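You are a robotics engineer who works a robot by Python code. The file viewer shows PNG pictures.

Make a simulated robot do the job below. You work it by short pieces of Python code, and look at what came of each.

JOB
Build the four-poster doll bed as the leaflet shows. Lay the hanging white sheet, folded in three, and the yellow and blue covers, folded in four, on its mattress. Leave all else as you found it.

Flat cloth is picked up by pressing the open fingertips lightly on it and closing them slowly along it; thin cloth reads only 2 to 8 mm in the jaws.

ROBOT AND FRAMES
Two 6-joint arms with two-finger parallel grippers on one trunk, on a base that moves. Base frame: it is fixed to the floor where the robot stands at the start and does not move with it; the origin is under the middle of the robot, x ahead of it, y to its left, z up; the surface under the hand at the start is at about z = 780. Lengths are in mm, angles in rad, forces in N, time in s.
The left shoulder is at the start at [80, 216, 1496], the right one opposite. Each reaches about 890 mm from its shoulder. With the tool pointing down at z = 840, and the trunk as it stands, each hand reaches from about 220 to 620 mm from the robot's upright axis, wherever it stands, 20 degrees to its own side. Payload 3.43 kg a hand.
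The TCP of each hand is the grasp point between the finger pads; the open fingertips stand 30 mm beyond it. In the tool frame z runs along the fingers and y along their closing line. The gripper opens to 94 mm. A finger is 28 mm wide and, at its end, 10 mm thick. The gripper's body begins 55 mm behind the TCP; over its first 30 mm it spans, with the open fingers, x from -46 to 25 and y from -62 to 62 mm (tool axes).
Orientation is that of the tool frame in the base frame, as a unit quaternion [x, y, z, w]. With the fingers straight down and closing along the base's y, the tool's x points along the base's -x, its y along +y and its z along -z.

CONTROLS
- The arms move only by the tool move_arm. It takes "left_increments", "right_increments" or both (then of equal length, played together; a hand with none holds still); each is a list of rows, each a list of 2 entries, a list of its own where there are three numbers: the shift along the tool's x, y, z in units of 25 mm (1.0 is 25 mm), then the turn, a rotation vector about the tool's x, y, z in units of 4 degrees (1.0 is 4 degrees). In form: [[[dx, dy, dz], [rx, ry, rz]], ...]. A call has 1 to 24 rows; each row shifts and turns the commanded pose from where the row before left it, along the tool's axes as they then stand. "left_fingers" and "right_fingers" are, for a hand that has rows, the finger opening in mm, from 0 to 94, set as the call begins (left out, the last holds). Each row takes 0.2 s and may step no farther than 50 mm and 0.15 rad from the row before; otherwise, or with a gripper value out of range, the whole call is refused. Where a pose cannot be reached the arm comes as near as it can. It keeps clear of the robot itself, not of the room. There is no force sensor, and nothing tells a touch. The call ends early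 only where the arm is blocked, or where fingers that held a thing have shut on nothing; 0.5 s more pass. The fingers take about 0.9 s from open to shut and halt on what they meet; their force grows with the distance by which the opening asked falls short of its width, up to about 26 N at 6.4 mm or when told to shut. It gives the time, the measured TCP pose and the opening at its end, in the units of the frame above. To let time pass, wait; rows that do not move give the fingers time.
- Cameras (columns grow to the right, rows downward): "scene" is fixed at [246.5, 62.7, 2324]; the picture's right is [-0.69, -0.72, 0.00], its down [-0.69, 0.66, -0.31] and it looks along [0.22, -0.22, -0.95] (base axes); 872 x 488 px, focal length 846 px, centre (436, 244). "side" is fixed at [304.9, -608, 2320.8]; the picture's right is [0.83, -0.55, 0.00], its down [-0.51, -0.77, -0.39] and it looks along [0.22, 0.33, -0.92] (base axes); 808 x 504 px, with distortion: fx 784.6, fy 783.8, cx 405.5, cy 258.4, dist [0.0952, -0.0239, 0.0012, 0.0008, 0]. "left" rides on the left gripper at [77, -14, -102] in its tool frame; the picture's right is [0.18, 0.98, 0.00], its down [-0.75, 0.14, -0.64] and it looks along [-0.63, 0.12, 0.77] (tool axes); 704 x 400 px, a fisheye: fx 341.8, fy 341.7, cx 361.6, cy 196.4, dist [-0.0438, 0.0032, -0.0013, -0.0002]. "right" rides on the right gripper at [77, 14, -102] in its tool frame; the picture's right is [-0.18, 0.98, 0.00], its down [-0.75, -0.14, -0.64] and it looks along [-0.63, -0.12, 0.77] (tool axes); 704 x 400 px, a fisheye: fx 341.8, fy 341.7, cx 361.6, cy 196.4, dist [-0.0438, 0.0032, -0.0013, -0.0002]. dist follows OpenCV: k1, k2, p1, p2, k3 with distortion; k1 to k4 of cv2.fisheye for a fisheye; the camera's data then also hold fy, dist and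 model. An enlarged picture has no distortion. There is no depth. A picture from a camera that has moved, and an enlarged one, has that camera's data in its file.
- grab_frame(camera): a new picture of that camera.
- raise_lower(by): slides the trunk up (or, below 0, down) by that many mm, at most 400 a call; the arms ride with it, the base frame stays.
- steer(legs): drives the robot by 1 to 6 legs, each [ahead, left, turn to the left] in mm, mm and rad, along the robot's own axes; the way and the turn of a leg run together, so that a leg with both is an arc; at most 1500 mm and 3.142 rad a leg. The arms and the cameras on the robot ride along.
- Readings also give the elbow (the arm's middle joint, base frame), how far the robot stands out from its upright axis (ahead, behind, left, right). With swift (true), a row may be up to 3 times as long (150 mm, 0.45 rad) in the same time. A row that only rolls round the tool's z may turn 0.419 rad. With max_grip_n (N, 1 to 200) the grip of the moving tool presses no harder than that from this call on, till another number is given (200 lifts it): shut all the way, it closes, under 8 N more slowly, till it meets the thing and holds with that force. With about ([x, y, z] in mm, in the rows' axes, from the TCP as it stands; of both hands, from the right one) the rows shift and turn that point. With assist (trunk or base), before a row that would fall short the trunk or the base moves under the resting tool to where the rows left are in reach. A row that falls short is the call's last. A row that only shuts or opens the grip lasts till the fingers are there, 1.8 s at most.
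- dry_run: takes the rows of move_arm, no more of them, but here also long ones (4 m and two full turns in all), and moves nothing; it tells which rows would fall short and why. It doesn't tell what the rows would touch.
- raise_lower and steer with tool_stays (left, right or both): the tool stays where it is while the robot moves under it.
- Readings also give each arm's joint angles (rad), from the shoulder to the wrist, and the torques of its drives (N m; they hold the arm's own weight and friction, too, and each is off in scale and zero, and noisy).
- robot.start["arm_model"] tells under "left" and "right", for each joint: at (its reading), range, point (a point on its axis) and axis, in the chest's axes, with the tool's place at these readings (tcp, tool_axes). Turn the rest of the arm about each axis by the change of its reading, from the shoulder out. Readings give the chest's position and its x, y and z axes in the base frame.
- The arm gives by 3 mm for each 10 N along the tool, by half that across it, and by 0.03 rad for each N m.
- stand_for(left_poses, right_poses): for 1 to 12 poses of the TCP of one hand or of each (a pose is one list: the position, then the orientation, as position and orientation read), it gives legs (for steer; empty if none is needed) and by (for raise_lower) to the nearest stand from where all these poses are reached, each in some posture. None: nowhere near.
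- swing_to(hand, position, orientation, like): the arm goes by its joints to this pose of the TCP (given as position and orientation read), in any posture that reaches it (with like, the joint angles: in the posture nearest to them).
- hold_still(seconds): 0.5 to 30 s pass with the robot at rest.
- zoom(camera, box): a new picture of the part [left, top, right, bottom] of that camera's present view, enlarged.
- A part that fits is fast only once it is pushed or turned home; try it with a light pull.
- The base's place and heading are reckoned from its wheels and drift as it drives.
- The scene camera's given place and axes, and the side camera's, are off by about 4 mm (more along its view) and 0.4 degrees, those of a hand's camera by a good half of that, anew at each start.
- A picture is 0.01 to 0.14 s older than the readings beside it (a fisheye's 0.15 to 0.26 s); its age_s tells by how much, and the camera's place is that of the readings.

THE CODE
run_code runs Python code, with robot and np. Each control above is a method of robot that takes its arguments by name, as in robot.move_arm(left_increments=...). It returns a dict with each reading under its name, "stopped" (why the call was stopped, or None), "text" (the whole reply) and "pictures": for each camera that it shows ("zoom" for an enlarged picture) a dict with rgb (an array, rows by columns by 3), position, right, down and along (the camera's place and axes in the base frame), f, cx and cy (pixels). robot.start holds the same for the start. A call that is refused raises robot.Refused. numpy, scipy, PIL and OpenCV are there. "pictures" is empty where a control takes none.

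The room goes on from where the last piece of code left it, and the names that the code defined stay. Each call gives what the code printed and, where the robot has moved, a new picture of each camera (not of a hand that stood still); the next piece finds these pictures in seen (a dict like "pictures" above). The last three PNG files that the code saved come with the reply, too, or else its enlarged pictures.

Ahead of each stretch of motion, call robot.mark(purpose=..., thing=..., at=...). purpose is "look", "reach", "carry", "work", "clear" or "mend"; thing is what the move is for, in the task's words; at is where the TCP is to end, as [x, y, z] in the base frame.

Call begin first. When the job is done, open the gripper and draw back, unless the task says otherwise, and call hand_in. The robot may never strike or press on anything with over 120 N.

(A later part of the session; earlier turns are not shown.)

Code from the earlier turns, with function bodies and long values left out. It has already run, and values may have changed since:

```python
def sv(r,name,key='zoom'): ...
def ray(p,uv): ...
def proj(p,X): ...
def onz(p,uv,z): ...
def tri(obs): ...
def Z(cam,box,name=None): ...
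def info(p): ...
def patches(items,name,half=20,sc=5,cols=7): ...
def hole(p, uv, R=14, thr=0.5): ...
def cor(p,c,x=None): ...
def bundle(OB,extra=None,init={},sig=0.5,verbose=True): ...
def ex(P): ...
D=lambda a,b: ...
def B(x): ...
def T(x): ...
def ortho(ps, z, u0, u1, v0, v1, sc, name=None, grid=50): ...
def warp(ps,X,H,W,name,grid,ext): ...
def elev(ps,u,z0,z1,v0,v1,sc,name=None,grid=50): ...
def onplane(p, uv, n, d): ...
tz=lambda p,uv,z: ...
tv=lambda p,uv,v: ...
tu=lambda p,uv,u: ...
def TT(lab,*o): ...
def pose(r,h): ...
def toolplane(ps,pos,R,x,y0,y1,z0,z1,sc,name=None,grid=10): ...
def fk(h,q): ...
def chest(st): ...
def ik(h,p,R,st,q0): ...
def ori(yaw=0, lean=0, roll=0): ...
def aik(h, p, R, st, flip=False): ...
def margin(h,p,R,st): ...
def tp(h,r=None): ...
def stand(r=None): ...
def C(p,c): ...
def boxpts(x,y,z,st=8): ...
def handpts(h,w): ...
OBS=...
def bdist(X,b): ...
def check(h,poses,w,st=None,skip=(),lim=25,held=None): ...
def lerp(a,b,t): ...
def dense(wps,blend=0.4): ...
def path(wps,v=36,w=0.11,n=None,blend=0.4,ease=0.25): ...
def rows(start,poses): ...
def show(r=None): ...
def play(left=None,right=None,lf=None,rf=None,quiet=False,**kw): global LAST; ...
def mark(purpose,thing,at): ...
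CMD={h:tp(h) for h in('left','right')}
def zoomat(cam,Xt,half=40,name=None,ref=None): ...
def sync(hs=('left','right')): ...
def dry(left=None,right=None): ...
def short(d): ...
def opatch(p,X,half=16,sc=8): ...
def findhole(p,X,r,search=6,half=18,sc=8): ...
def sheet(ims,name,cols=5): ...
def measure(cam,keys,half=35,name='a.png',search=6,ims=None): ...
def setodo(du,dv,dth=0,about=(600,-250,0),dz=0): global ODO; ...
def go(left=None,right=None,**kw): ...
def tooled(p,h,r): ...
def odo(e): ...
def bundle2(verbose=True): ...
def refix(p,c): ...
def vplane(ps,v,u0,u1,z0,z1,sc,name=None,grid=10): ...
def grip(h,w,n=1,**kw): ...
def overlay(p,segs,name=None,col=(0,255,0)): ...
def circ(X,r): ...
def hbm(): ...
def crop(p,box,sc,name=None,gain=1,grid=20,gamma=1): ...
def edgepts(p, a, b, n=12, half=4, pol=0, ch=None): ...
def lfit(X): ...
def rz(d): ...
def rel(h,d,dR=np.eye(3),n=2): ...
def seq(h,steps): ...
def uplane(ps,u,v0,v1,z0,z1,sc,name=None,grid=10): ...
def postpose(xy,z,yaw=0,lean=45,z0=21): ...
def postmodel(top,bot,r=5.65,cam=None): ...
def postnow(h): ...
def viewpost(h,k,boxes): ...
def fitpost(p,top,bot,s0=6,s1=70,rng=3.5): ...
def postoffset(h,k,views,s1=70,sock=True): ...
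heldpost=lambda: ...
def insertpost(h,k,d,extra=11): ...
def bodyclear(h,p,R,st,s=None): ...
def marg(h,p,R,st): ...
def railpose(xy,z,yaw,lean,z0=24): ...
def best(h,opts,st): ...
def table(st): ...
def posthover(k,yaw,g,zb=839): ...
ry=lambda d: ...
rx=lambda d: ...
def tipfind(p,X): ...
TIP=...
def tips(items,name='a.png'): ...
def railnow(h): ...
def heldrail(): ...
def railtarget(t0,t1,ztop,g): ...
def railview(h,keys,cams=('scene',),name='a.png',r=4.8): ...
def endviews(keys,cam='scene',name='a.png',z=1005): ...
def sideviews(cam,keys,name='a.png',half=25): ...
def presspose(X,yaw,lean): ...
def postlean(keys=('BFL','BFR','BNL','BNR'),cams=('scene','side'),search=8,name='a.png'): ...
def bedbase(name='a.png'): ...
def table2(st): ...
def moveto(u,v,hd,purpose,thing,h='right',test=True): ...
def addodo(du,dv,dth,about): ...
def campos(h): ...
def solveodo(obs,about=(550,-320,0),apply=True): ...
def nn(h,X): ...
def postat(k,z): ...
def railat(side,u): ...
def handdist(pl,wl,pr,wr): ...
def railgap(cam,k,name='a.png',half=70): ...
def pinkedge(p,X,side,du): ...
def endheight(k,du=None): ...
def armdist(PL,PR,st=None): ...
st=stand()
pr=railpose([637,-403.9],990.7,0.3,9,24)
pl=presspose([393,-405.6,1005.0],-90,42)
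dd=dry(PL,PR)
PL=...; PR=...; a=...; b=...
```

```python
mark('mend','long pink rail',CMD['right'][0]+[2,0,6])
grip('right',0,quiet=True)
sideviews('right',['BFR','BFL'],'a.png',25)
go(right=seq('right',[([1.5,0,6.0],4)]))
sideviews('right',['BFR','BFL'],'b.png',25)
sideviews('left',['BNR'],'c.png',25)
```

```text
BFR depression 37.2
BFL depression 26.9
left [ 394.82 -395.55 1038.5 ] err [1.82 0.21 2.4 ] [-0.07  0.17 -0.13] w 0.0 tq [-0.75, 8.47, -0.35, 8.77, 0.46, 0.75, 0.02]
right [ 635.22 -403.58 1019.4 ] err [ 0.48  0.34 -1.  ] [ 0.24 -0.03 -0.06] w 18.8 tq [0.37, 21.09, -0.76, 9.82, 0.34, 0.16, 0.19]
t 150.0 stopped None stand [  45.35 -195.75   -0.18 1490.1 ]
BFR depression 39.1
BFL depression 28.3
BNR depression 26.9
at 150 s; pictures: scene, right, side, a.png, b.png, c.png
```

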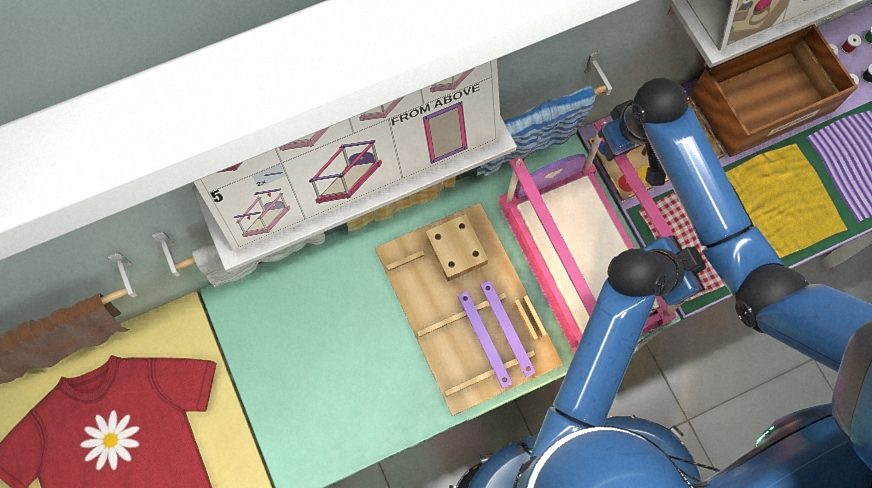

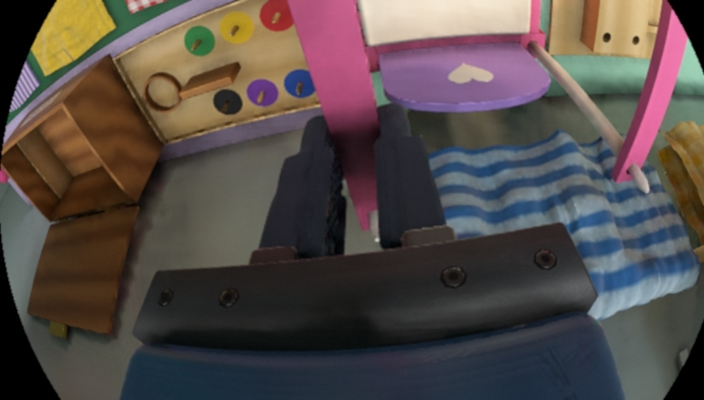

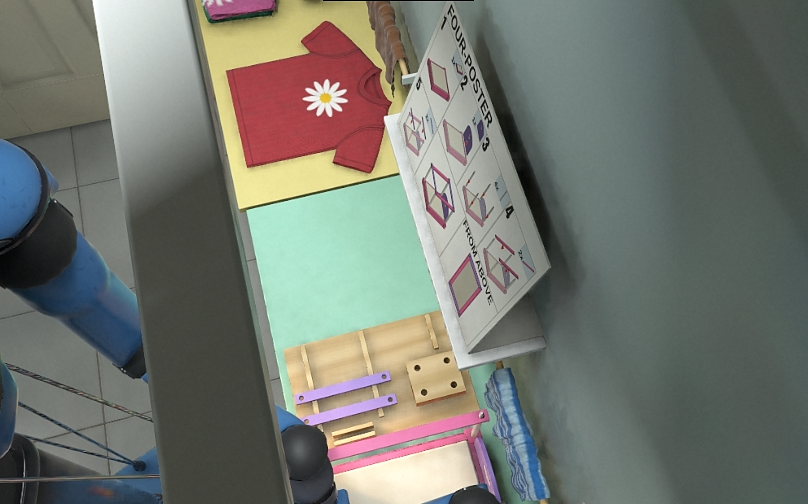

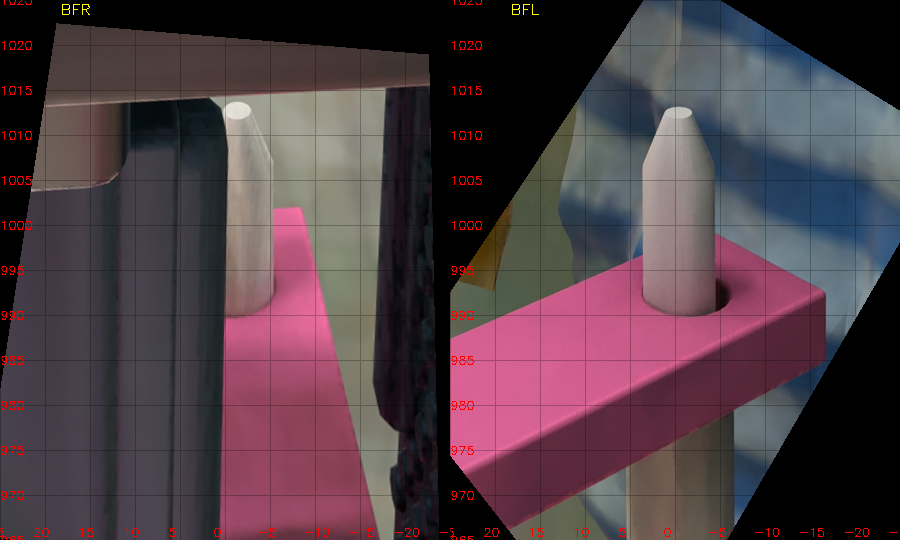

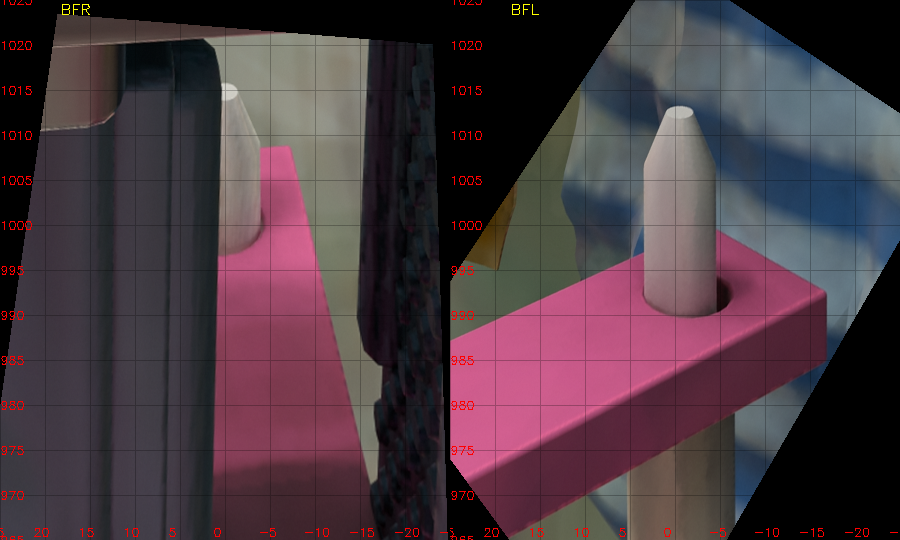

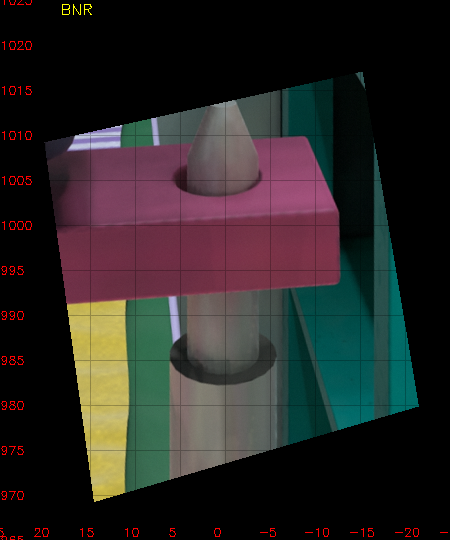

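```python
mark('mend','long pink rail',CMD['right'][0]+[0,-1.2,7.5])
go(right=seq('right',[([0,-0.6,3.5],2,ry(-0.4)),([0,-0.6,4.2],3,ry(-1.1))]))
sideviews('right',['BFR'],'b.png',25)
sideviews('left',['BNR'],'c.png',25)
d=postlean(('BFR',),cams=('scene',))
```

```text
left [ 394.34 -395.4  1038.7 ] err [1.34 0.36 2.6 ] [-0.06  0.08  0.08] w 0.0 tq [-0.82, 8.36, -0.03, 8.89, 0.39, 0.79, 0.07]
right [ 634.95 -404.31 1027.8 ] err [ 0.2   0.81 -0.3 ] [ 0.39 -0.02 -0.06] w 18.8 tq [0.8, 18.97, -0.68, 8.72, 0.27, -0.11, 0.21]
t 151.3 stopped None stand [  44.61 -195.48   -0.18 1490.2 ]
BFR depression 40.1
BNR depression 26.9
scene BFR [ 686.98 -402.68] score 73
at 151 s; pictures: scene, right, side, b.png, c.png, a.png
```

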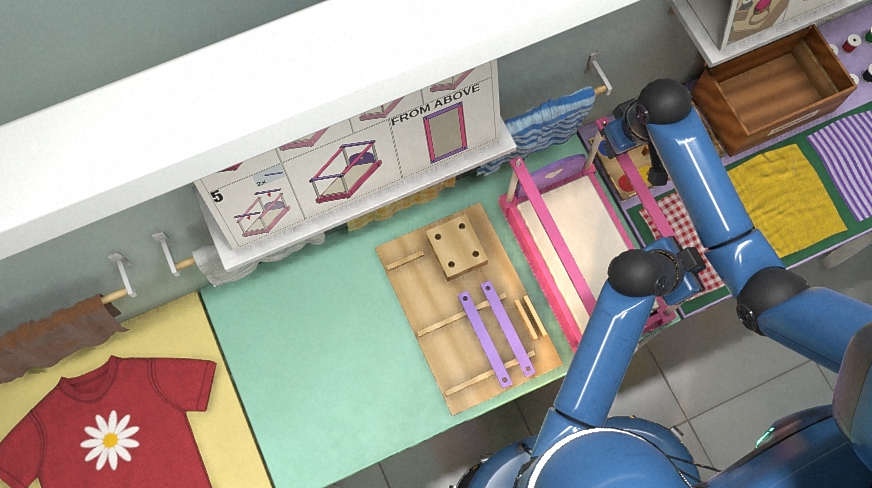

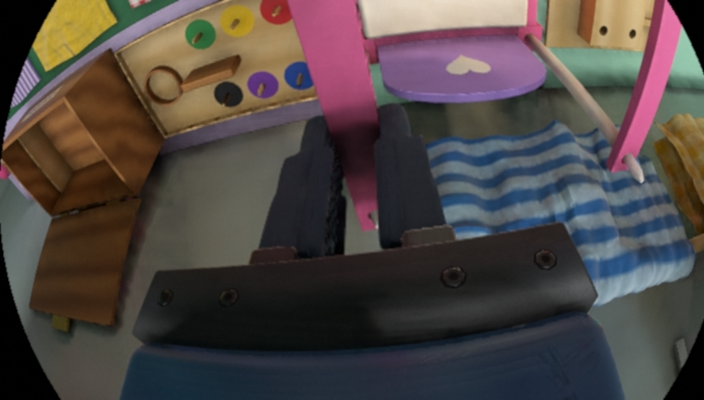

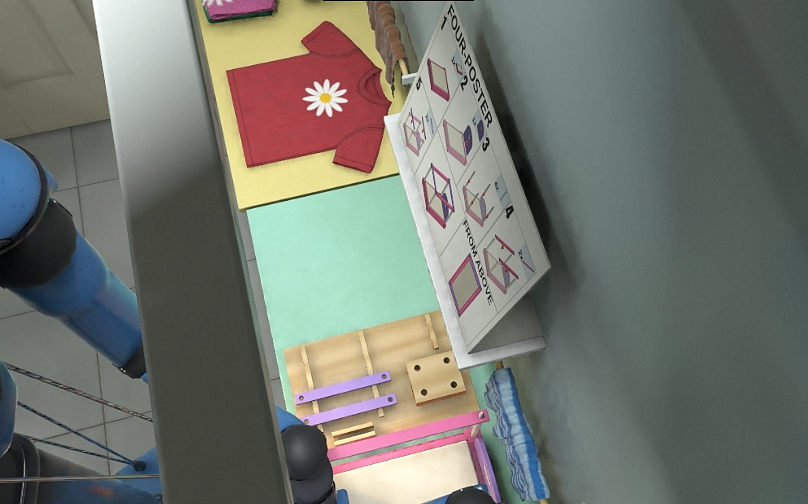

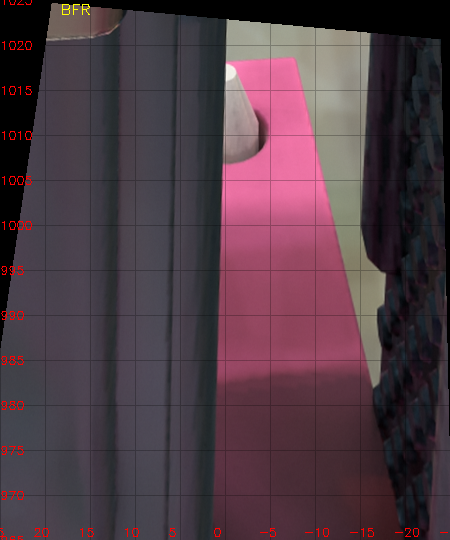

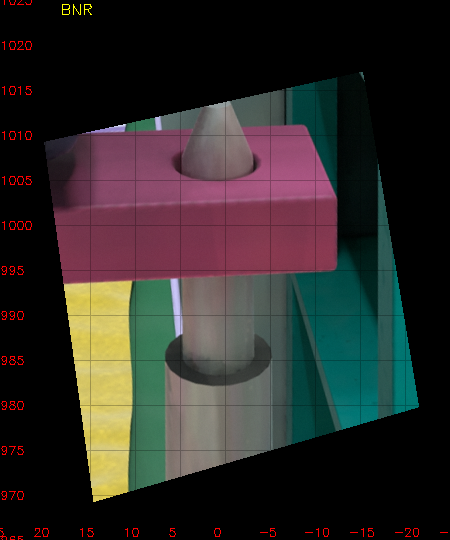

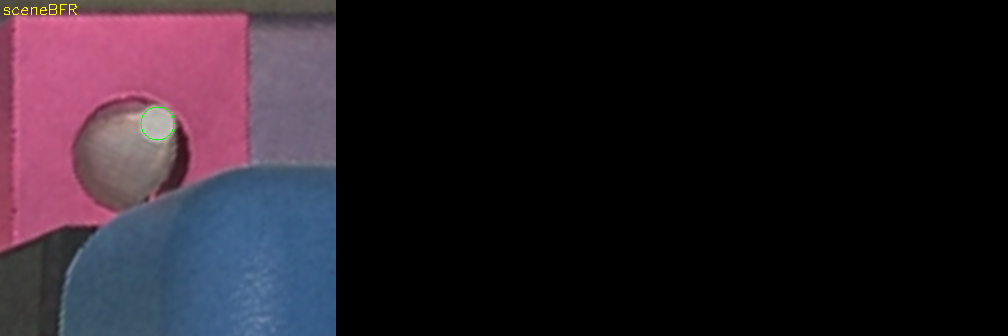

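```python
mark('mend','long pink rail',CMD['right'][0]+[3,0,-18])
go(right=seq('right',[([0.3,0,-0.5],1),([1.2,0,-15.0],8),([1.8,0,-2.6],3)]),left=seq('left',[([0.3,0,-2.6],1),([1.2,0,-12.8],8),([1.8,0,-1.2],3)]))
sideviews('right',['BFR'],'b.png',25)
sideviews('left',['BNR'],'c.png',25)
d=postlean(('BFR',),cams=('scene',))
```

```text
left [ 395.38 -395.35 1024.8 ] err [-0.92  0.41  5.3 ] [-0.32  0.08 -0.02] w 0.0 tq [-0.06, 5.97, -0.2, 7.23, -0.29, 0.57, -0.04]
right [ 633.75 -404.2  1012.8 ] err [-4.3   0.92  2.8 ] [ 0.33  0.31 -0.07] w 18.8 tq [1.01, 20.69, -0.77, 8.59, 0.2, 1.98, 0.24]
t 154.2 stopped None stand [  41.6  -195.06   -0.18 1490.2 ]
BFR depression 36.1
BNR depression 21.7
scene BFR [ 684.23 -402.43] score 62
at 154 s; pictures: scene, right, left, side, b.png, c.png, a.png
```

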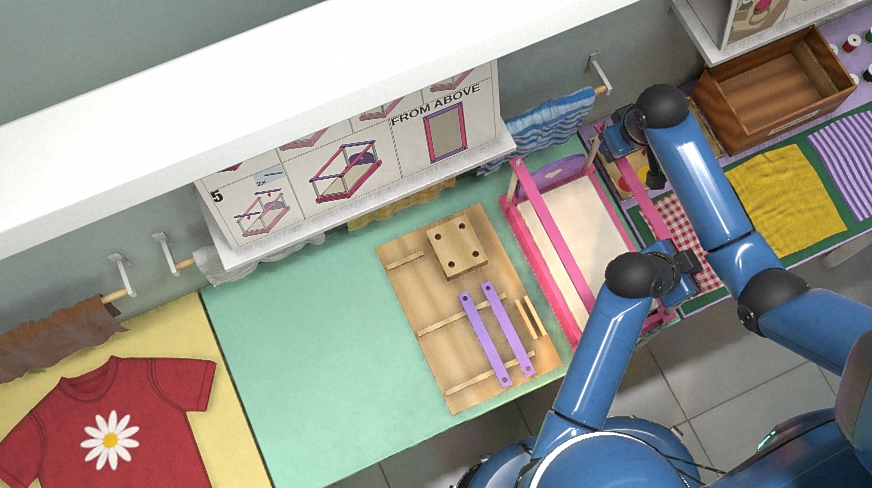

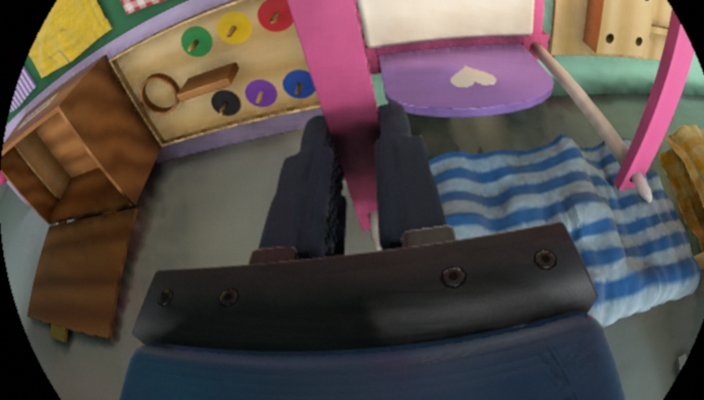

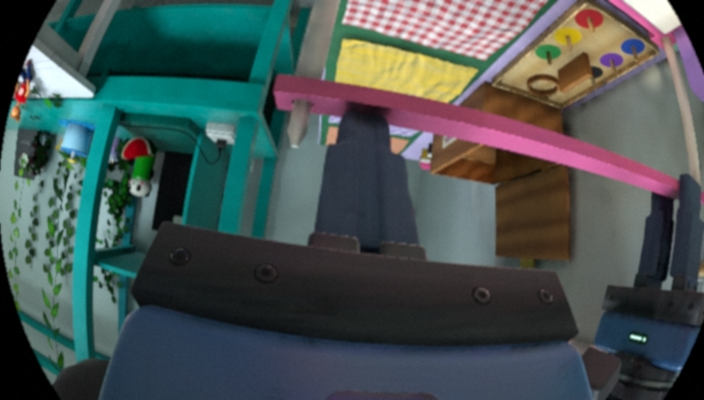

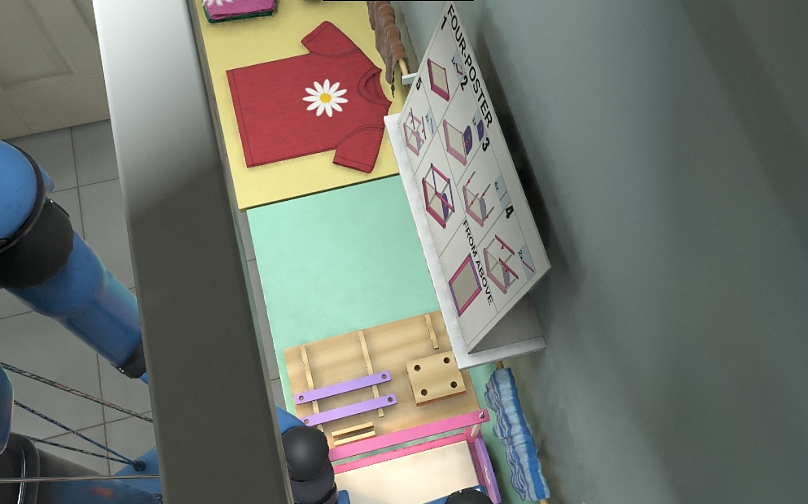

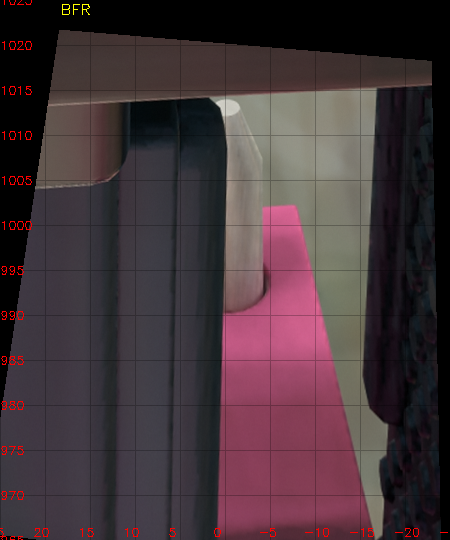

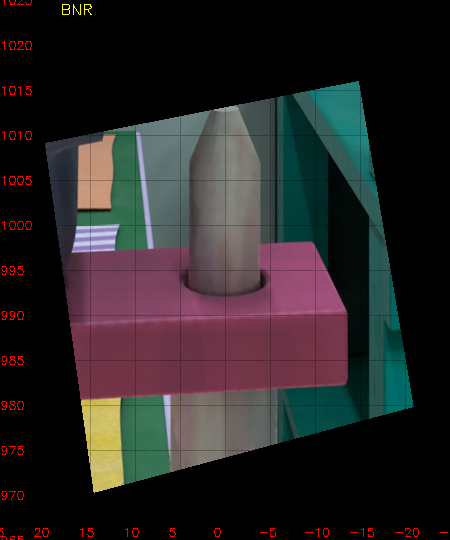

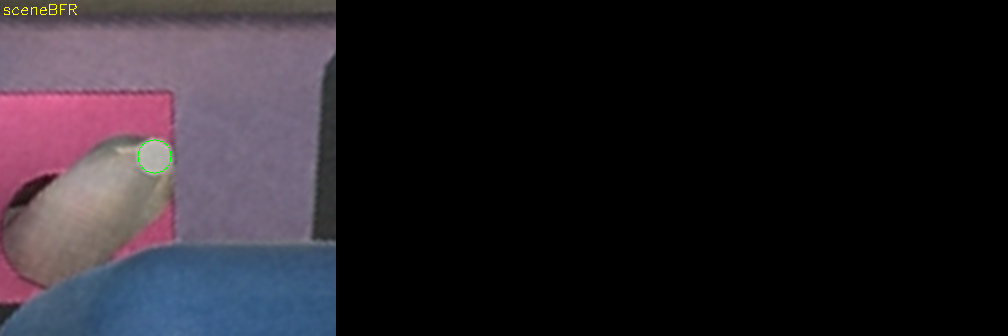

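```python
mark('clear','long pink rail',CMD['right'][0]+[-3,0,3])
go(right=seq('right',[([-3.3,0,3],2),([0,0,0],1)]),left=seq('left',[([-3,0,6],2),([0,0,8],1)]),rf=32)
sideviews('right',['BFR','BFL'],'b.png',25)
sideviews('left',['BNR'],'c.png',25)
d=postlean(('BFR','BFL'),cams=('scene',))
```

```text
left [ 394.59 -395.2  1036.2 ] err [1.29 0.56 2.7 ] [-0.06  0.08  0.08] w 0.0 tq [-1.11, 9.14, -0.22, 8.6, 0.51, 0.83, -0.05]
right [ 634.67 -404.41 1012.5 ] err [-0.08  0.71 -0.5 ] [ 0.07 -0.19 -0.09] w 31.9 tq [1.02, 18.19, -0.75, 8.73, 0.26, 0.15, 0.2]
t 155.4 stopped None stand [  44.71 -195.45   -0.18 1490.2 ]
BFR depression 35.9
BFL depression 25.9
BNR depression 26.0
scene BFR [ 684.98 -402.6 ] score 58
scene BFL [ 685.35 -238.13] score 81
at 155 s; pictures: scene, right, left, side, b.png, c.png, a.png
```

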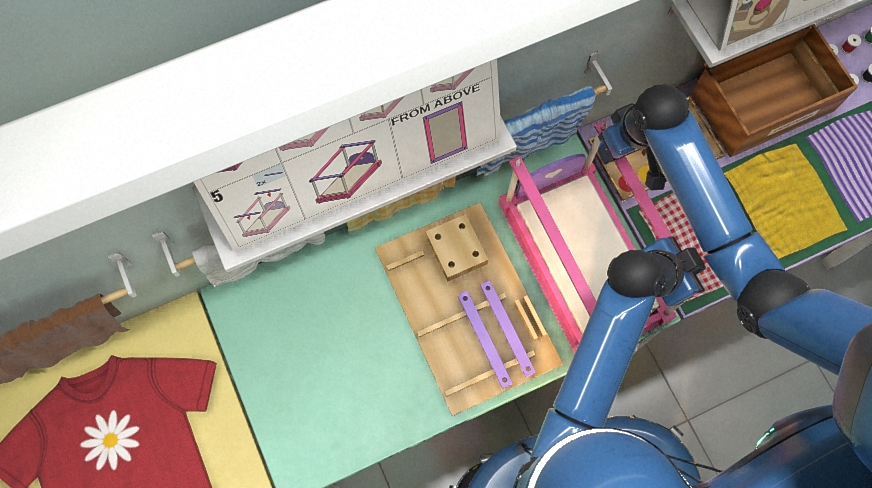

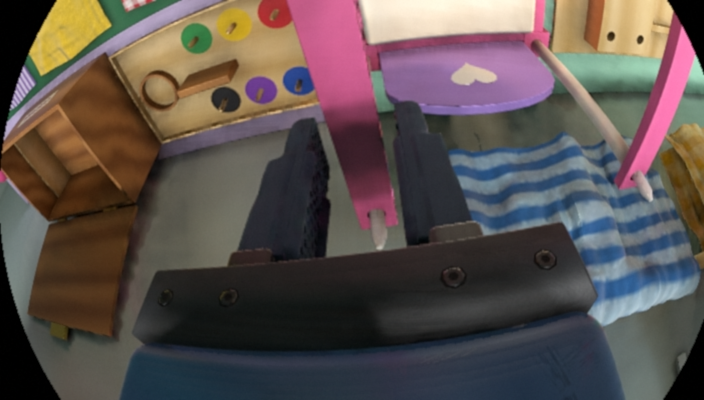

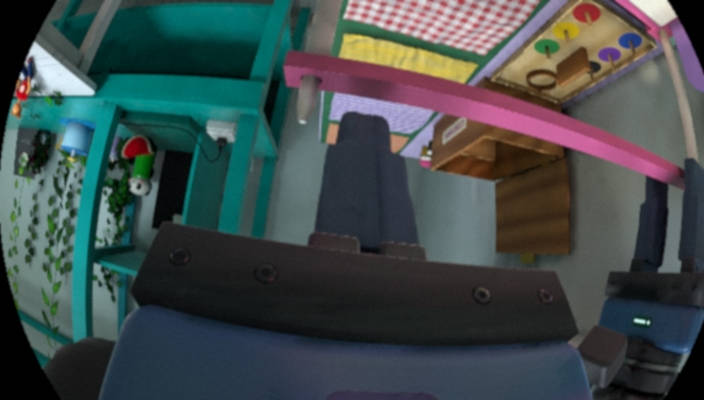

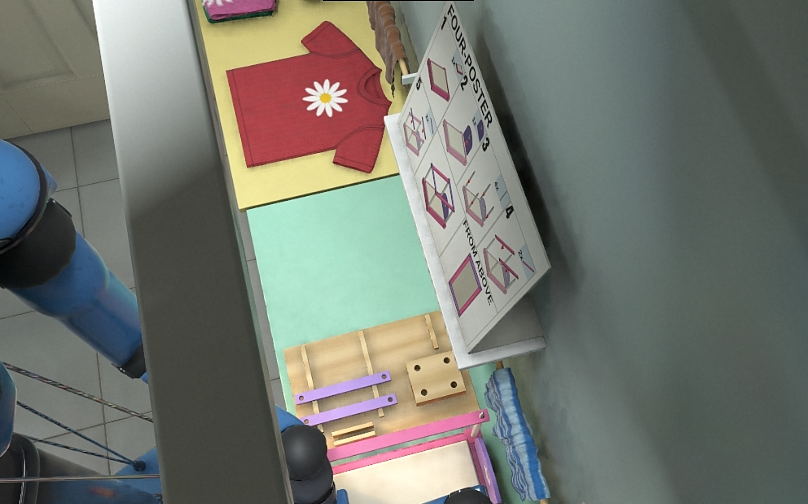

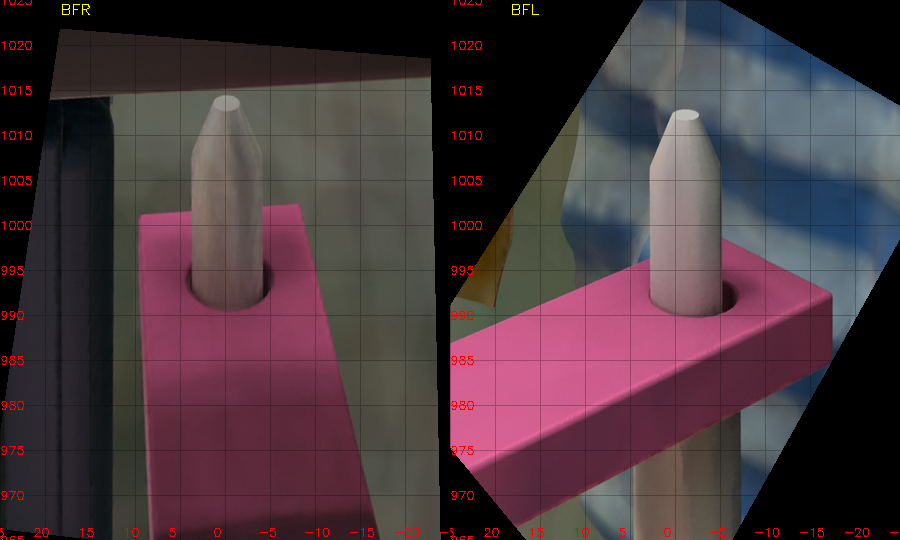

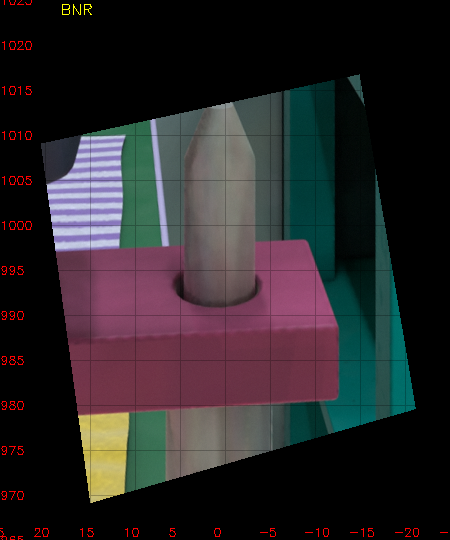

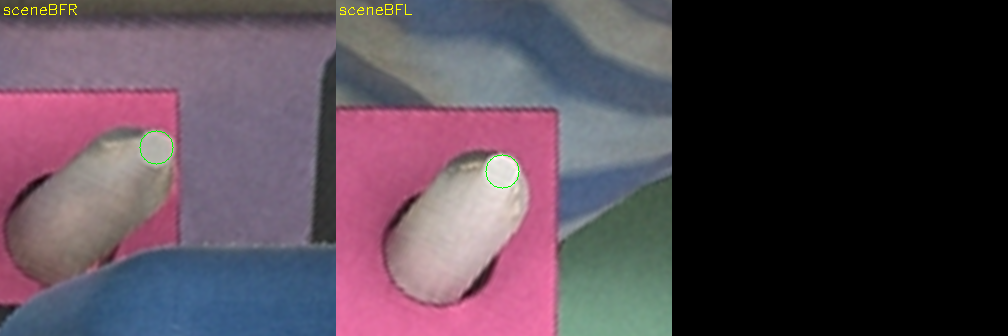

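```python
TIP['BFR']=np.array([685.0,-402.6,1013.4]);TIP['BFL']=np.array([685.35,-238.15,1013.4]);TIP['BNR']=np.array([369.3,-405.3,1013.4])
OBS['railR']=((356,698),(-416,-392),(985,994));OBS['pBFR']=((679,691),(-409,-396.5),(795,1014))
st=stand()
for h,yaw in(('right',90),('left',-90),('right',-90),('left',90)):
    for lean in(-10,0,8,16):
        pp=railpose([685.2,-320.4],997.7,yaw,lean,24);ph=(pp[0]+[0,0,30],pp[1])
        print(h,yaw,lean,round(marg(h,*pp,st),2),round(marg(h,*ph,st),2),end=' ');check(h,[pp,ph],32)
for h in('right','left'):
  for nm,v in(('A',-83.2),('B',-130.3)):
    for lean in(0,8,16,32):
        pp=railpose([468.7,v],798.5,0,lean,24)
        print(h,nm,lean,round(marg(h,*pp,st),2),end=' ');check(h,[pp],32,skip=('table','board','pur'+nm))
```

```text
right 90 -10 0.07 0.22 right rows 2 joint margin 0.02 {'finger/rod': (4.0, 0), 'body/rod': (12.3, 0), 'finger/cloths': (-13.2, 1), 'body/cloths': (5.3, 0)}
right 90 0 0.19 0.31 right rows 2 joint margin 0.14 {'finger/rod': (4.0, 0), 'body/rod': (17.7, 0), 'finger/cloths': (-13.2, 1), 'body/cloths': (10.7, 0)}
right 90 8 0.23 0.34 right rows 2 joint margin 0.18 {'finger/rod': (4.0, 0), 'body/rod': (13.6, 0), 'finger/cloths': (-13.2, 1), 'body/cloths': (6.6, 0)}
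right 90 16 0.22 0.34 right rows 2 joint margin 0.17 {'finger/rod': (4.0, 0), 'body/rod': (8.0, 0), 'finger/cloths': (-13.2, 1), 'body/cloths': (1.0, 0)}
left -90 -10 -1 -0.07 left rows 2 joint margin -1.00 {'finger/rod': (4.0, 0), 'body/rod': (12.3, 0), 'finger/cloths': (-13.2, 1), 'body/cloths': (5.3, 0)}
left -90 0 0.12 0.25 left rows 2 joint margin 0.07 {'finger/rod': (4.0, 0), 'body/rod': (17.7, 0), 'finger/cloths': (-13.2, 1), 'body/cloths': (10.7, 0), 'cam/shelf': (18.8, 1)}
left -90 8 0.28 0.39 left rows 2 joint margin 0.23 {'finger/rod': (4.0, 0), 'body/rod': (13.6, 0), 'finger/cloths': (-13.2, 1), 'body/cloths': (6.6, 0), 'cam/shelf': (6.0, 1), 'cam/leaflet': (24.2, 1), 'cam/brk1': (17.5, 1)}
left -90 16 0.38 0.42 left rows 2 joint margin 0.33 {'fore/shelf': (10.6, 0), 'fore/leaflet': (11.0, 0), 'finger/rod': (4.0, 0), 'body/rod': (8.0, 0), 'finger/cloths': (-13.2, 1), 'body/cloths': (1.0, 0), 'cam/shelf': (10.7, 1), 'cam/brk1': (10.7, 1)}
right -90 -10 0.23 0.35 right rows 2 joint margin 0.18 {'finger/rod': (4.0, 0), 'body/rod': (12.3, 0), 'finger/cloths': (-13.2, 1), 'body/cloths': (5.3, 0)}
right -90 0 0.19 0.31 right rows 2 joint margin 0.14 {'finger/rod': (4.0, 0), 'body/rod': (17.7, 0), 'finger/cloths': (-13.2, 1), 'body/cloths': (10.7, 0), 'cam/shelf': (18.8, 1)}
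right -90 8 0.1 0.24 right rows 2 joint margin 0.05 {'finger/rod': (4.0, 0), 'body/rod': (13.6, 0), 'finger/cloths': (-13.2, 1), 'body/cloths': (6.6, 0), 'cam/shelf': (6.0, 1), 'cam/leaflet': (24.2, 1), 'cam/brk1': (17.5, 1)}
right -90 16 -0.08 0.13 right rows 2 joint margin -0.13 {'finger/rod': (4.0, 0), 'body/rod': (8.0, 0), 'finger/cloths': (-13.2, 1), 'body/cloths': (1.0, 0), 'cam/cloths': (18.1, 0), 'cam/shelf': (10.7, 1), 'cam/brk1': (10.7, 1)}
left 90 -10 0.31 0.4 left rows 2 joint margin 0.26 {'finger/rod': (4.0, 0), 'body/rod': (12.3, 0), 'finger/cloths': (-13.2, 1), 'body/cloths': (5.3, 0)}
left 90 0 0.12 0.25 left rows 2 joint margin 0.07 {'finger/rod': (4.0, 0), 'body/rod': (17.7, 0), 'finger/cloths': (-13.2, 1), 'body/cloths': (10.7, 0)}
left 90 8 -1 0.02 left rows 2 joint margin -1.00 {'finger/rod': (4.0, 0), 'body/rod': (13.6, 0), 'finger/cloths': (-13.2, 1), 'body/cloths': (6.6, 0)}
left 90 16 -1 -1 left rows 2 joint margin -1.00 {'finger/rod': (4.0, 0), 'body/rod': (8.0, 0), 'finger/cloths': (-13.2, 1), 'body/cloths': (1.0, 0)}
right A 0 -1 right rows 1 joint margin -1.00 {'finger/purB': (10.8, 0)}
right A 8 0.03 right rows 1 joint margin -0.02 {'finger/purB': (10.8, 0)}
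right A 16 -0.04 right rows 1 joint margin 0.14 {'finger/purB': (10.6, 0)}
right A 32 -0.13 right rows 1 joint margin 0.22 {'finger/purB': (6.6, 0)}
right B 0 0.13 right rows 1 joint margin 0.08 {'finger/purA': (11.3, 0)}
right B 8 0.05 right rows 1 joint margin 0.26 {'finger/purA': (11.3, 0), 'fore/pBNL': (24.2, 0)}
right B 16 -0.01 right rows 1 joint margin 0.37 {'finger/purA': (10.9, 0), 'fore/pBNL': (19.3, 0)}
right B 32 -0.08 right rows 1 joint margin 0.42 {'finger/purA': (7.1, 0)}
left A 0 0.24 left rows 1 joint margin 0.63 {'finger/purB': (10.8, 0)}
left A 8 0.21 left rows 1 joint margin 0.78 {'finger/purB': (10.8, 0)}
left A 16 0.21 left rows 1 joint margin 0.66 {'finger/purB': (10.6, 0)}
left A 32 0.22 left rows 1 joint margin 0.33 {'finger/purB': (6.6, 0)}
left B 0 0.24 left rows 1 joint margin 0.64 {'finger/purA': (11.3, 0)}
left B 8 0.22 left rows 1 joint margin 0.77 {'finger/purA': (11.3, 0)}
left B 16 0.23 left rows 1 joint margin 0.68 {'finger/purA': (10.9, 0)}
left B 32 0.21 left rows 1 joint margin 0.41 {'finger/purA': (7.1, 0)}
at 155 s; pictures: none, as the robot has not moved
```

```python
st=stand()
def camof(h,p,R):
    s=-1 if h=='left' else 1
    return dict(position=B(p+R@[77,14*s,-102]),right=B(R@[-0.18*s,0.98,0]),down=B(R@[-0.75,-0.14*s,-0.64]),along=B(R@[-0.63,-0.12*s,0.77]))
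def fish(h,p,R,X):
    s=-1 if h=='left' else 1
    d=(np.atleast_2d(X)-(p+R@[77,14*s,-102]))@R
    x=d@[-0.18*s,0.98,0];y=d@[-0.75,-0.14*s,-0.64];z=d@[-0.63,-0.12*s,0.77];r=np.hypot(x,y);t=np.arctan2(r,z);t=t*(1-0.0438*t*t)
    return np.c_[361.6+341.8*t*x/r,196.4+341.8*t*y/r].round()
pF=railpose([685.2,-320.4],997.7,90,-10,24)
for P_,yaw,lean in(([540,-440,1050],25,30),([560,-450,1040],25,45),([580,-450,1040],28,58),([590,-430,1045],20,58)):
    R=ori(yaw,lean);p=np.array(P_,float)
    print(P_,yaw,lean,round(marg('right',p,R,st),2),armdist([pF,(pF[0]+[0,0,35],pF[1])],[(p,R)]),fish('right',p,R,[TIP['BFR']-[0,0,10],TIP['BFL']-[0,0,10]]).tolist(),'cam',p+R@[77,14,-102],end=' ');check('right',[(p,R)],32)
pB=railpose([468.95,-130.3],798.7,0,-10,24)
print(marg('left',*pB,st));check('left',[pB],32,skip=('table','purB'))
```

```text
[540, -440, 1050] 25 30 0.35 [133, 133] [[352.0, 201.0], [504.0, 202.0]] cam [ 427.43 -477.05 1099.83] right rows 1 joint margin 0.45 {'finger/railR': (23.5, 0)}
[560, -450, 1040] 25 45 0.31 [123, 124] [[365.0, 158.0], [517.0, 152.0]] cam [ 439.37 -490.8  1057.68] right rows 1 joint margin 0.71 {'finger/railR': (16.5, 0)}
[580, -450, 1040] 28 58 0.32 [107, 109] [[359.0, 116.0], [514.0, 105.0]] cam [ 461.02 -497.4  1028.75] right rows 1 joint margin 0.68 {'finger/railR': (19.2, 0)}
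[590, -430, 1045] 20 58 0.28 [84, 85] [[356.0, 107.0], [536.0, 95.0]] cam [ 465.58 -460.39 1033.75] right rows 1 joint margin 0.52 {'finger/railR': (24.1, 0)}
0.3100370899366533
left rows 1 joint margin 0.50 {'finger/board': (5.5, 0), 'finger/purA': (11.3, 0)}
at 155 s; pictures: none, as the robot has not moved
```

```python
sync()
a=CMD['right'];b=CMD['left']
vR=(np.array([580,-450,1042.]),ori(28,52))
PR=path([a,(a[0]+[-4,0,32],a[1]),(np.array([605,-430,1052.]),ori(14,30)),vR],v=30,n=16)
hB=(pB[0]+[0,0,32],pB[1])
PL=path([b,(b[0]+[8,25,25],b[1]),(np.array([450,-215,1075.]),ori(-50,18)),(np.array([469,-135,1030.]),ori(-20,2)),(pB[0]+[0,0,100],ori(0,-10)),hB],v=40)
check('right',PR,32);check('left',PL,32);print(len(PL),armdist(PL,PR));dd=dry(PL,PR);print(short(dd))
```

```text
right rows 16 joint margin 0.33 {'finger/railR': (3.6, 0)}
left rows 24 joint margin 0.04 {'finger/pBNR': (0.9, 0), 'finger/railR': (18.4, 0), 'finger/purA': (21.7, 23), 'finger/purB': (19.4, 23)}
24 [19, 23, 33, 44, 59, 78, 98, 117, 138, 160, 183, 206, 214, 222, 229, 236, 241, 243, 248, 251, 250, 250, 250, 251]
every row is in reach
at 155 s; pictures: scene, side
```

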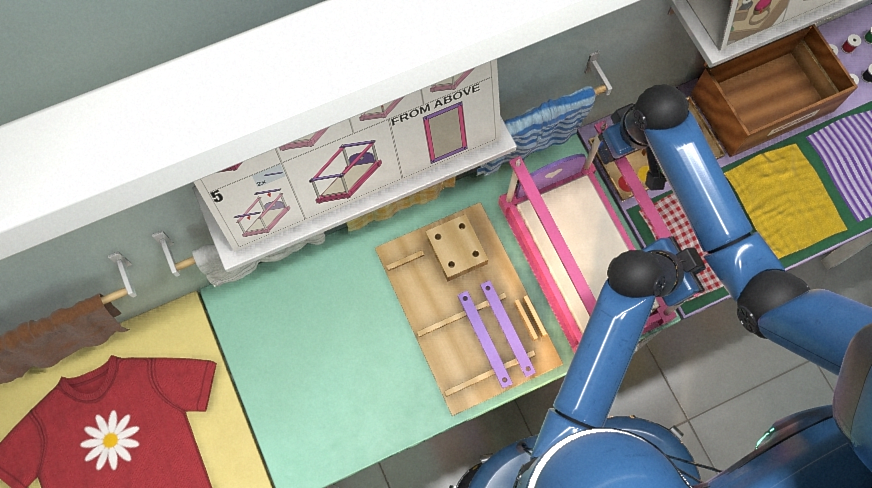

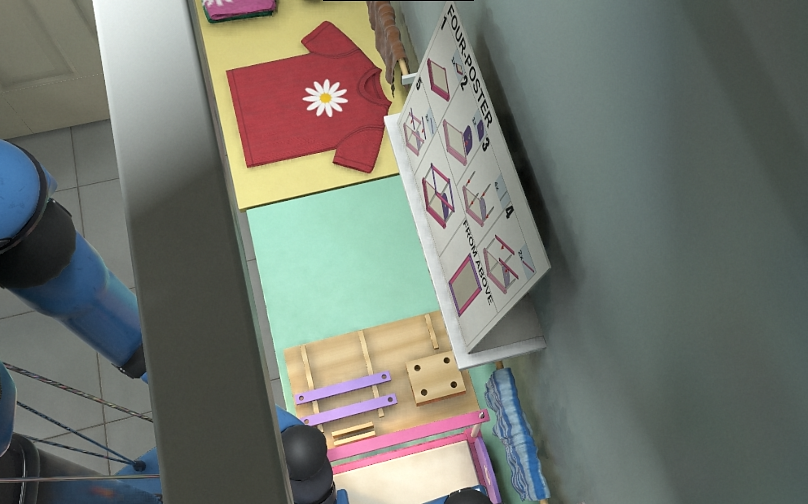

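```python
PL=path([b,(b[0]+[18,25,20],b[1]),(np.array([480,-225,1058.]),ori(-52,18)),(np.array([485,-135,1015.]),ori(-22,2)),(pB[0]+[0,0,100],ori(0,-10)),hB],v=40)
check('left',PL,32);print(len(PL),armdist(PL,PR))
mark('reach','short purple rail',hB[0])
go(PL,PR,lf=32)
d=postlean(cams=('scene','side'))
endheight('BNL');endheight('BFL')
o=measure('left',['uBn','uBf','uAn','uAf'],name='b.png')
sideviews('right',['BFR','BFL'],'c.png',20)
```

```text
left rows 24 joint margin 0.09 {'finger/pBNR': (0.8, 0), 'finger/railR': (16.9, 0), 'finger/railL': (20.9, 12), 'finger/purA': (21.7, 23), 'finger/purB': (19.4, 23)}
24 [20, 25, 36, 48, 62, 80, 101, 123, 144, 165, 178, 191, 202, 213, 224, 234, 239, 242, 247, 250, 250, 250, 250, 251]
left [ 473.57 -131.09  853.2 ] err [ 0.45 -0.79 -1.14] [-0.1   0.11 -0.01] w 31.9 tq [-0.99, 8.26, -0.02, 8.07, 0.03, -0.11, -0.02]
right [ 580.06 -450.45 1042.  ] err [ 0.06 -0.45 -0.  ] [0.12 0.06 0.01] w 31.9 tq [0.94, 10.7, -0.77, 9.03, 1.09, 0.62, 0.2]
t 160.5 stopped None stand [  44.84 -195.51   -0.18 1490.2 ]
scene BFL [ 685.35 -238.15] score 86
side BFL [ 685.52 -238.23] score 77
scene BFR [ 684.92 -402.6 ] score 89
scene BNL [ 371.37 -237.63] score 52
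side BNL [ 371.37 -237.3 ] score 75
scene BNR [ 369.38 -405.22] score 101
BNL edges -227.7 -244.9 top z 995.5 above seat 1.8
BFL edges -230.25 -246.65 top z 993.7 above seat 0.0
left uBn out of view
left uBf [ 551.09 -131.68] d [-0.81 -1.46] score 35
left uAn [385.51 -84.74] d [ 0.02 -1.5 ] score 64
left uAf [544.34 -79.99] d [-7.13  3.2 ] score 5
BFR depression 11.8
BFL depression 8.3
at 161 s; pictures: scene, right, left, side, a.png, b.png, c.png
```

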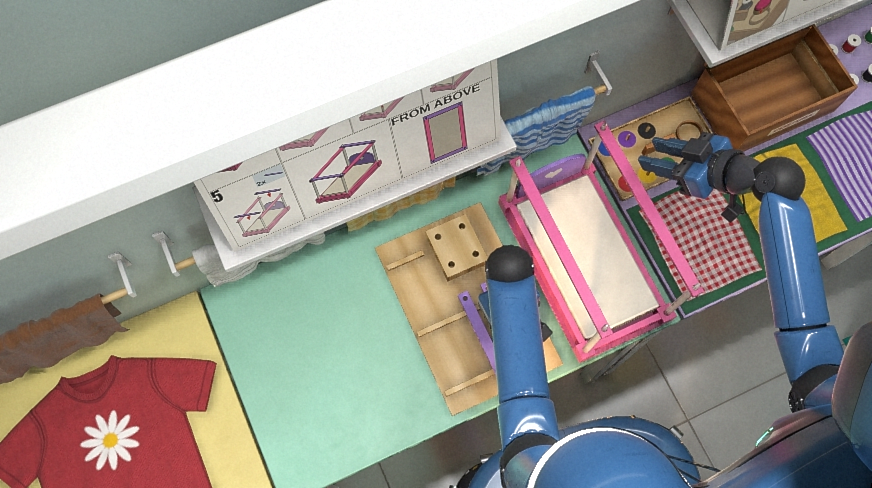

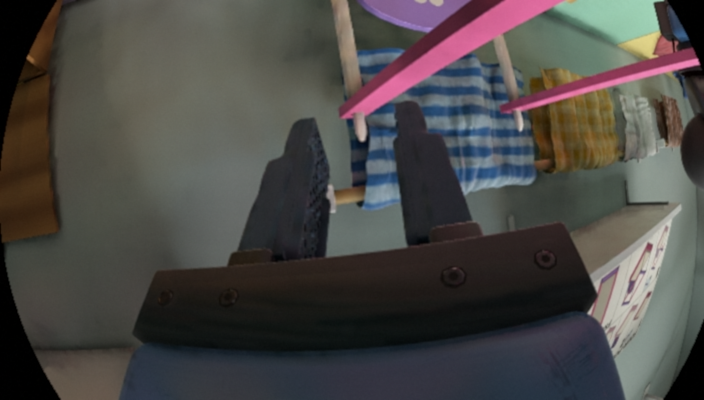

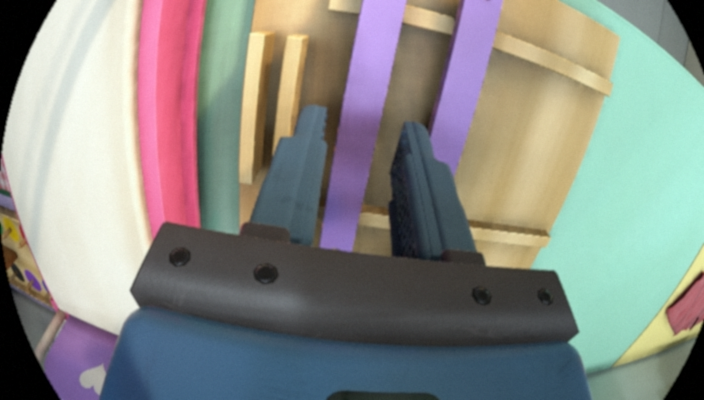

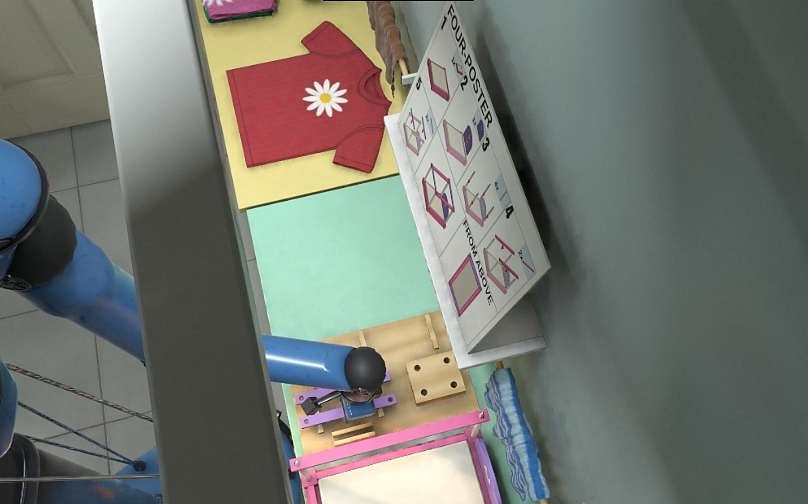

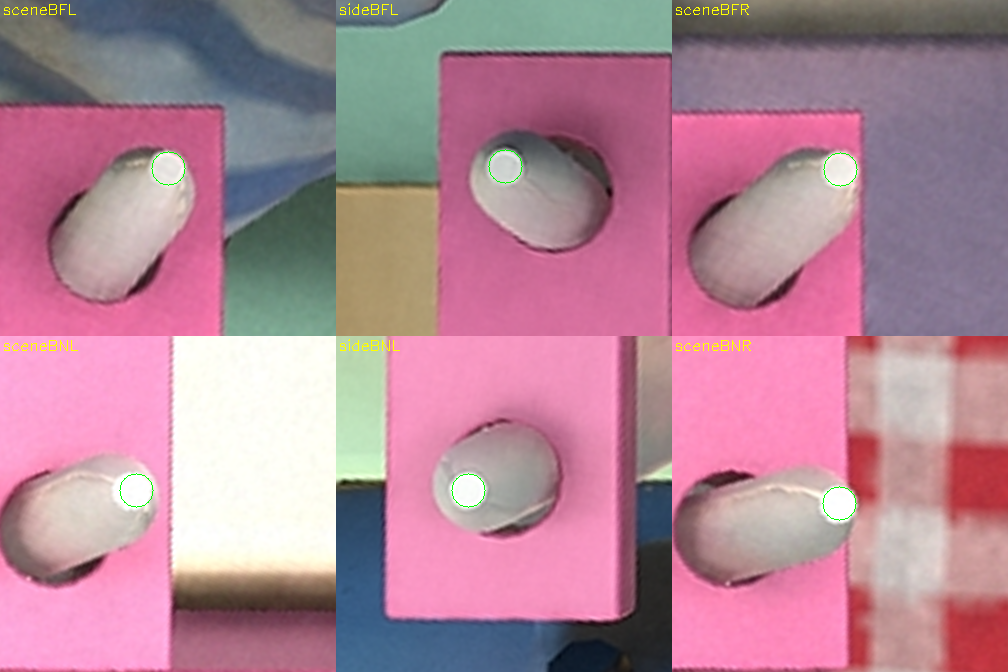

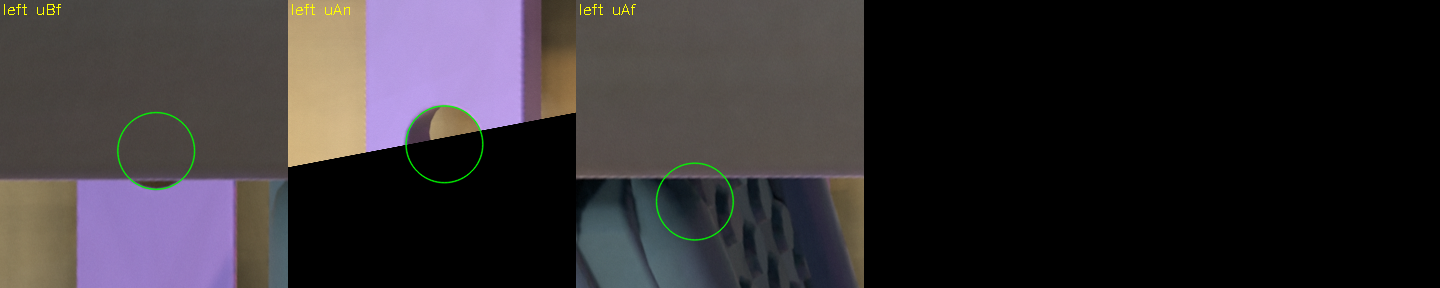

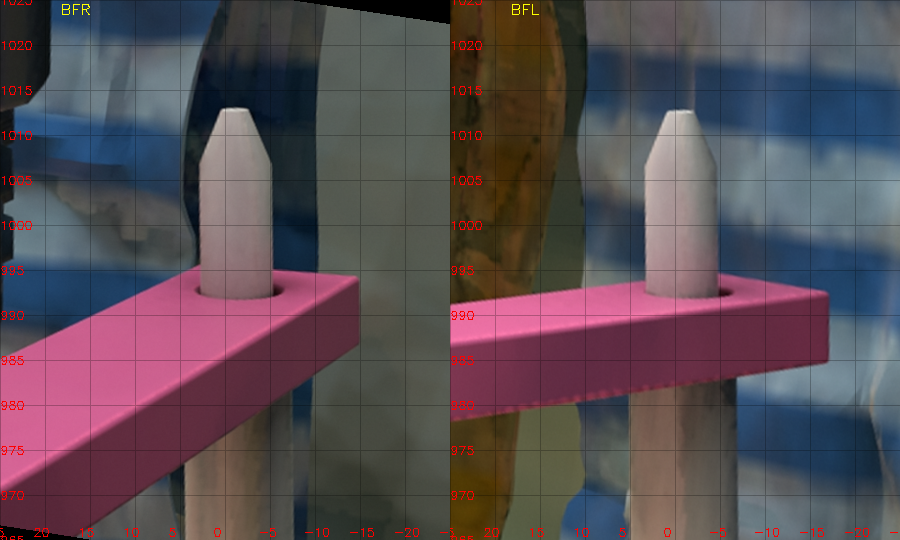

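```python
TIP['BNL']=np.array([371.4,-237.5,1013.4]);TIP['BNR']=np.array([369.4,-405.2,1013.4]);TIP['BFR']=np.array([684.95,-402.6,1013.4])
e=tp('left')[0]-CMD['left'][0]
pB=railpose([468.5,-131.75],798.7,0,-10,24)
tgt=(pB[0]-e,pB[1])
mark('reach','short purple rail',pB[0])
go(left=path([CMD['left'],tgt],v=14),quiet=True)
o1=measure('side',['uBn','uBf'],name='a.png')
grip('left',0)
o2=measure('side',['uBn','uBf'],name='b.png')
```

```text
side uBn [ 385.86 -130.2 ] d [-0.14  0.15] score 111
side uBf [ 551.9  -130.08] d [-0.01  0.13] score 112
left [ 471.56 -131.7   822.2 ] err [-0.65 -0.74 -1.27] [-0.19 -0.02 -0.01] w 18.8 tq [-0.98, 8.98, -0.19, 7.58, -0.01, -0.07, 0.02]
right [ 579.96 -450.49 1042.  ] err [-0.04 -0.49 -0.  ] [ 0.17 -0.04  0.01] w 31.9 tq [0.89, 10.62, -0.77, 9.24, 1.08, 0.63, 0.19]
t 162.3 stopped None stand [  44.71 -195.45   -0.18 1490.2 ]
side uBn [ 385.9  -131.03] d [-0.1  -0.69] score 112
side uBf [ 551.88 -130.86] d [-0.02 -0.65] score 114
at 162 s; pictures: scene, left, side, a.png, b.png
```

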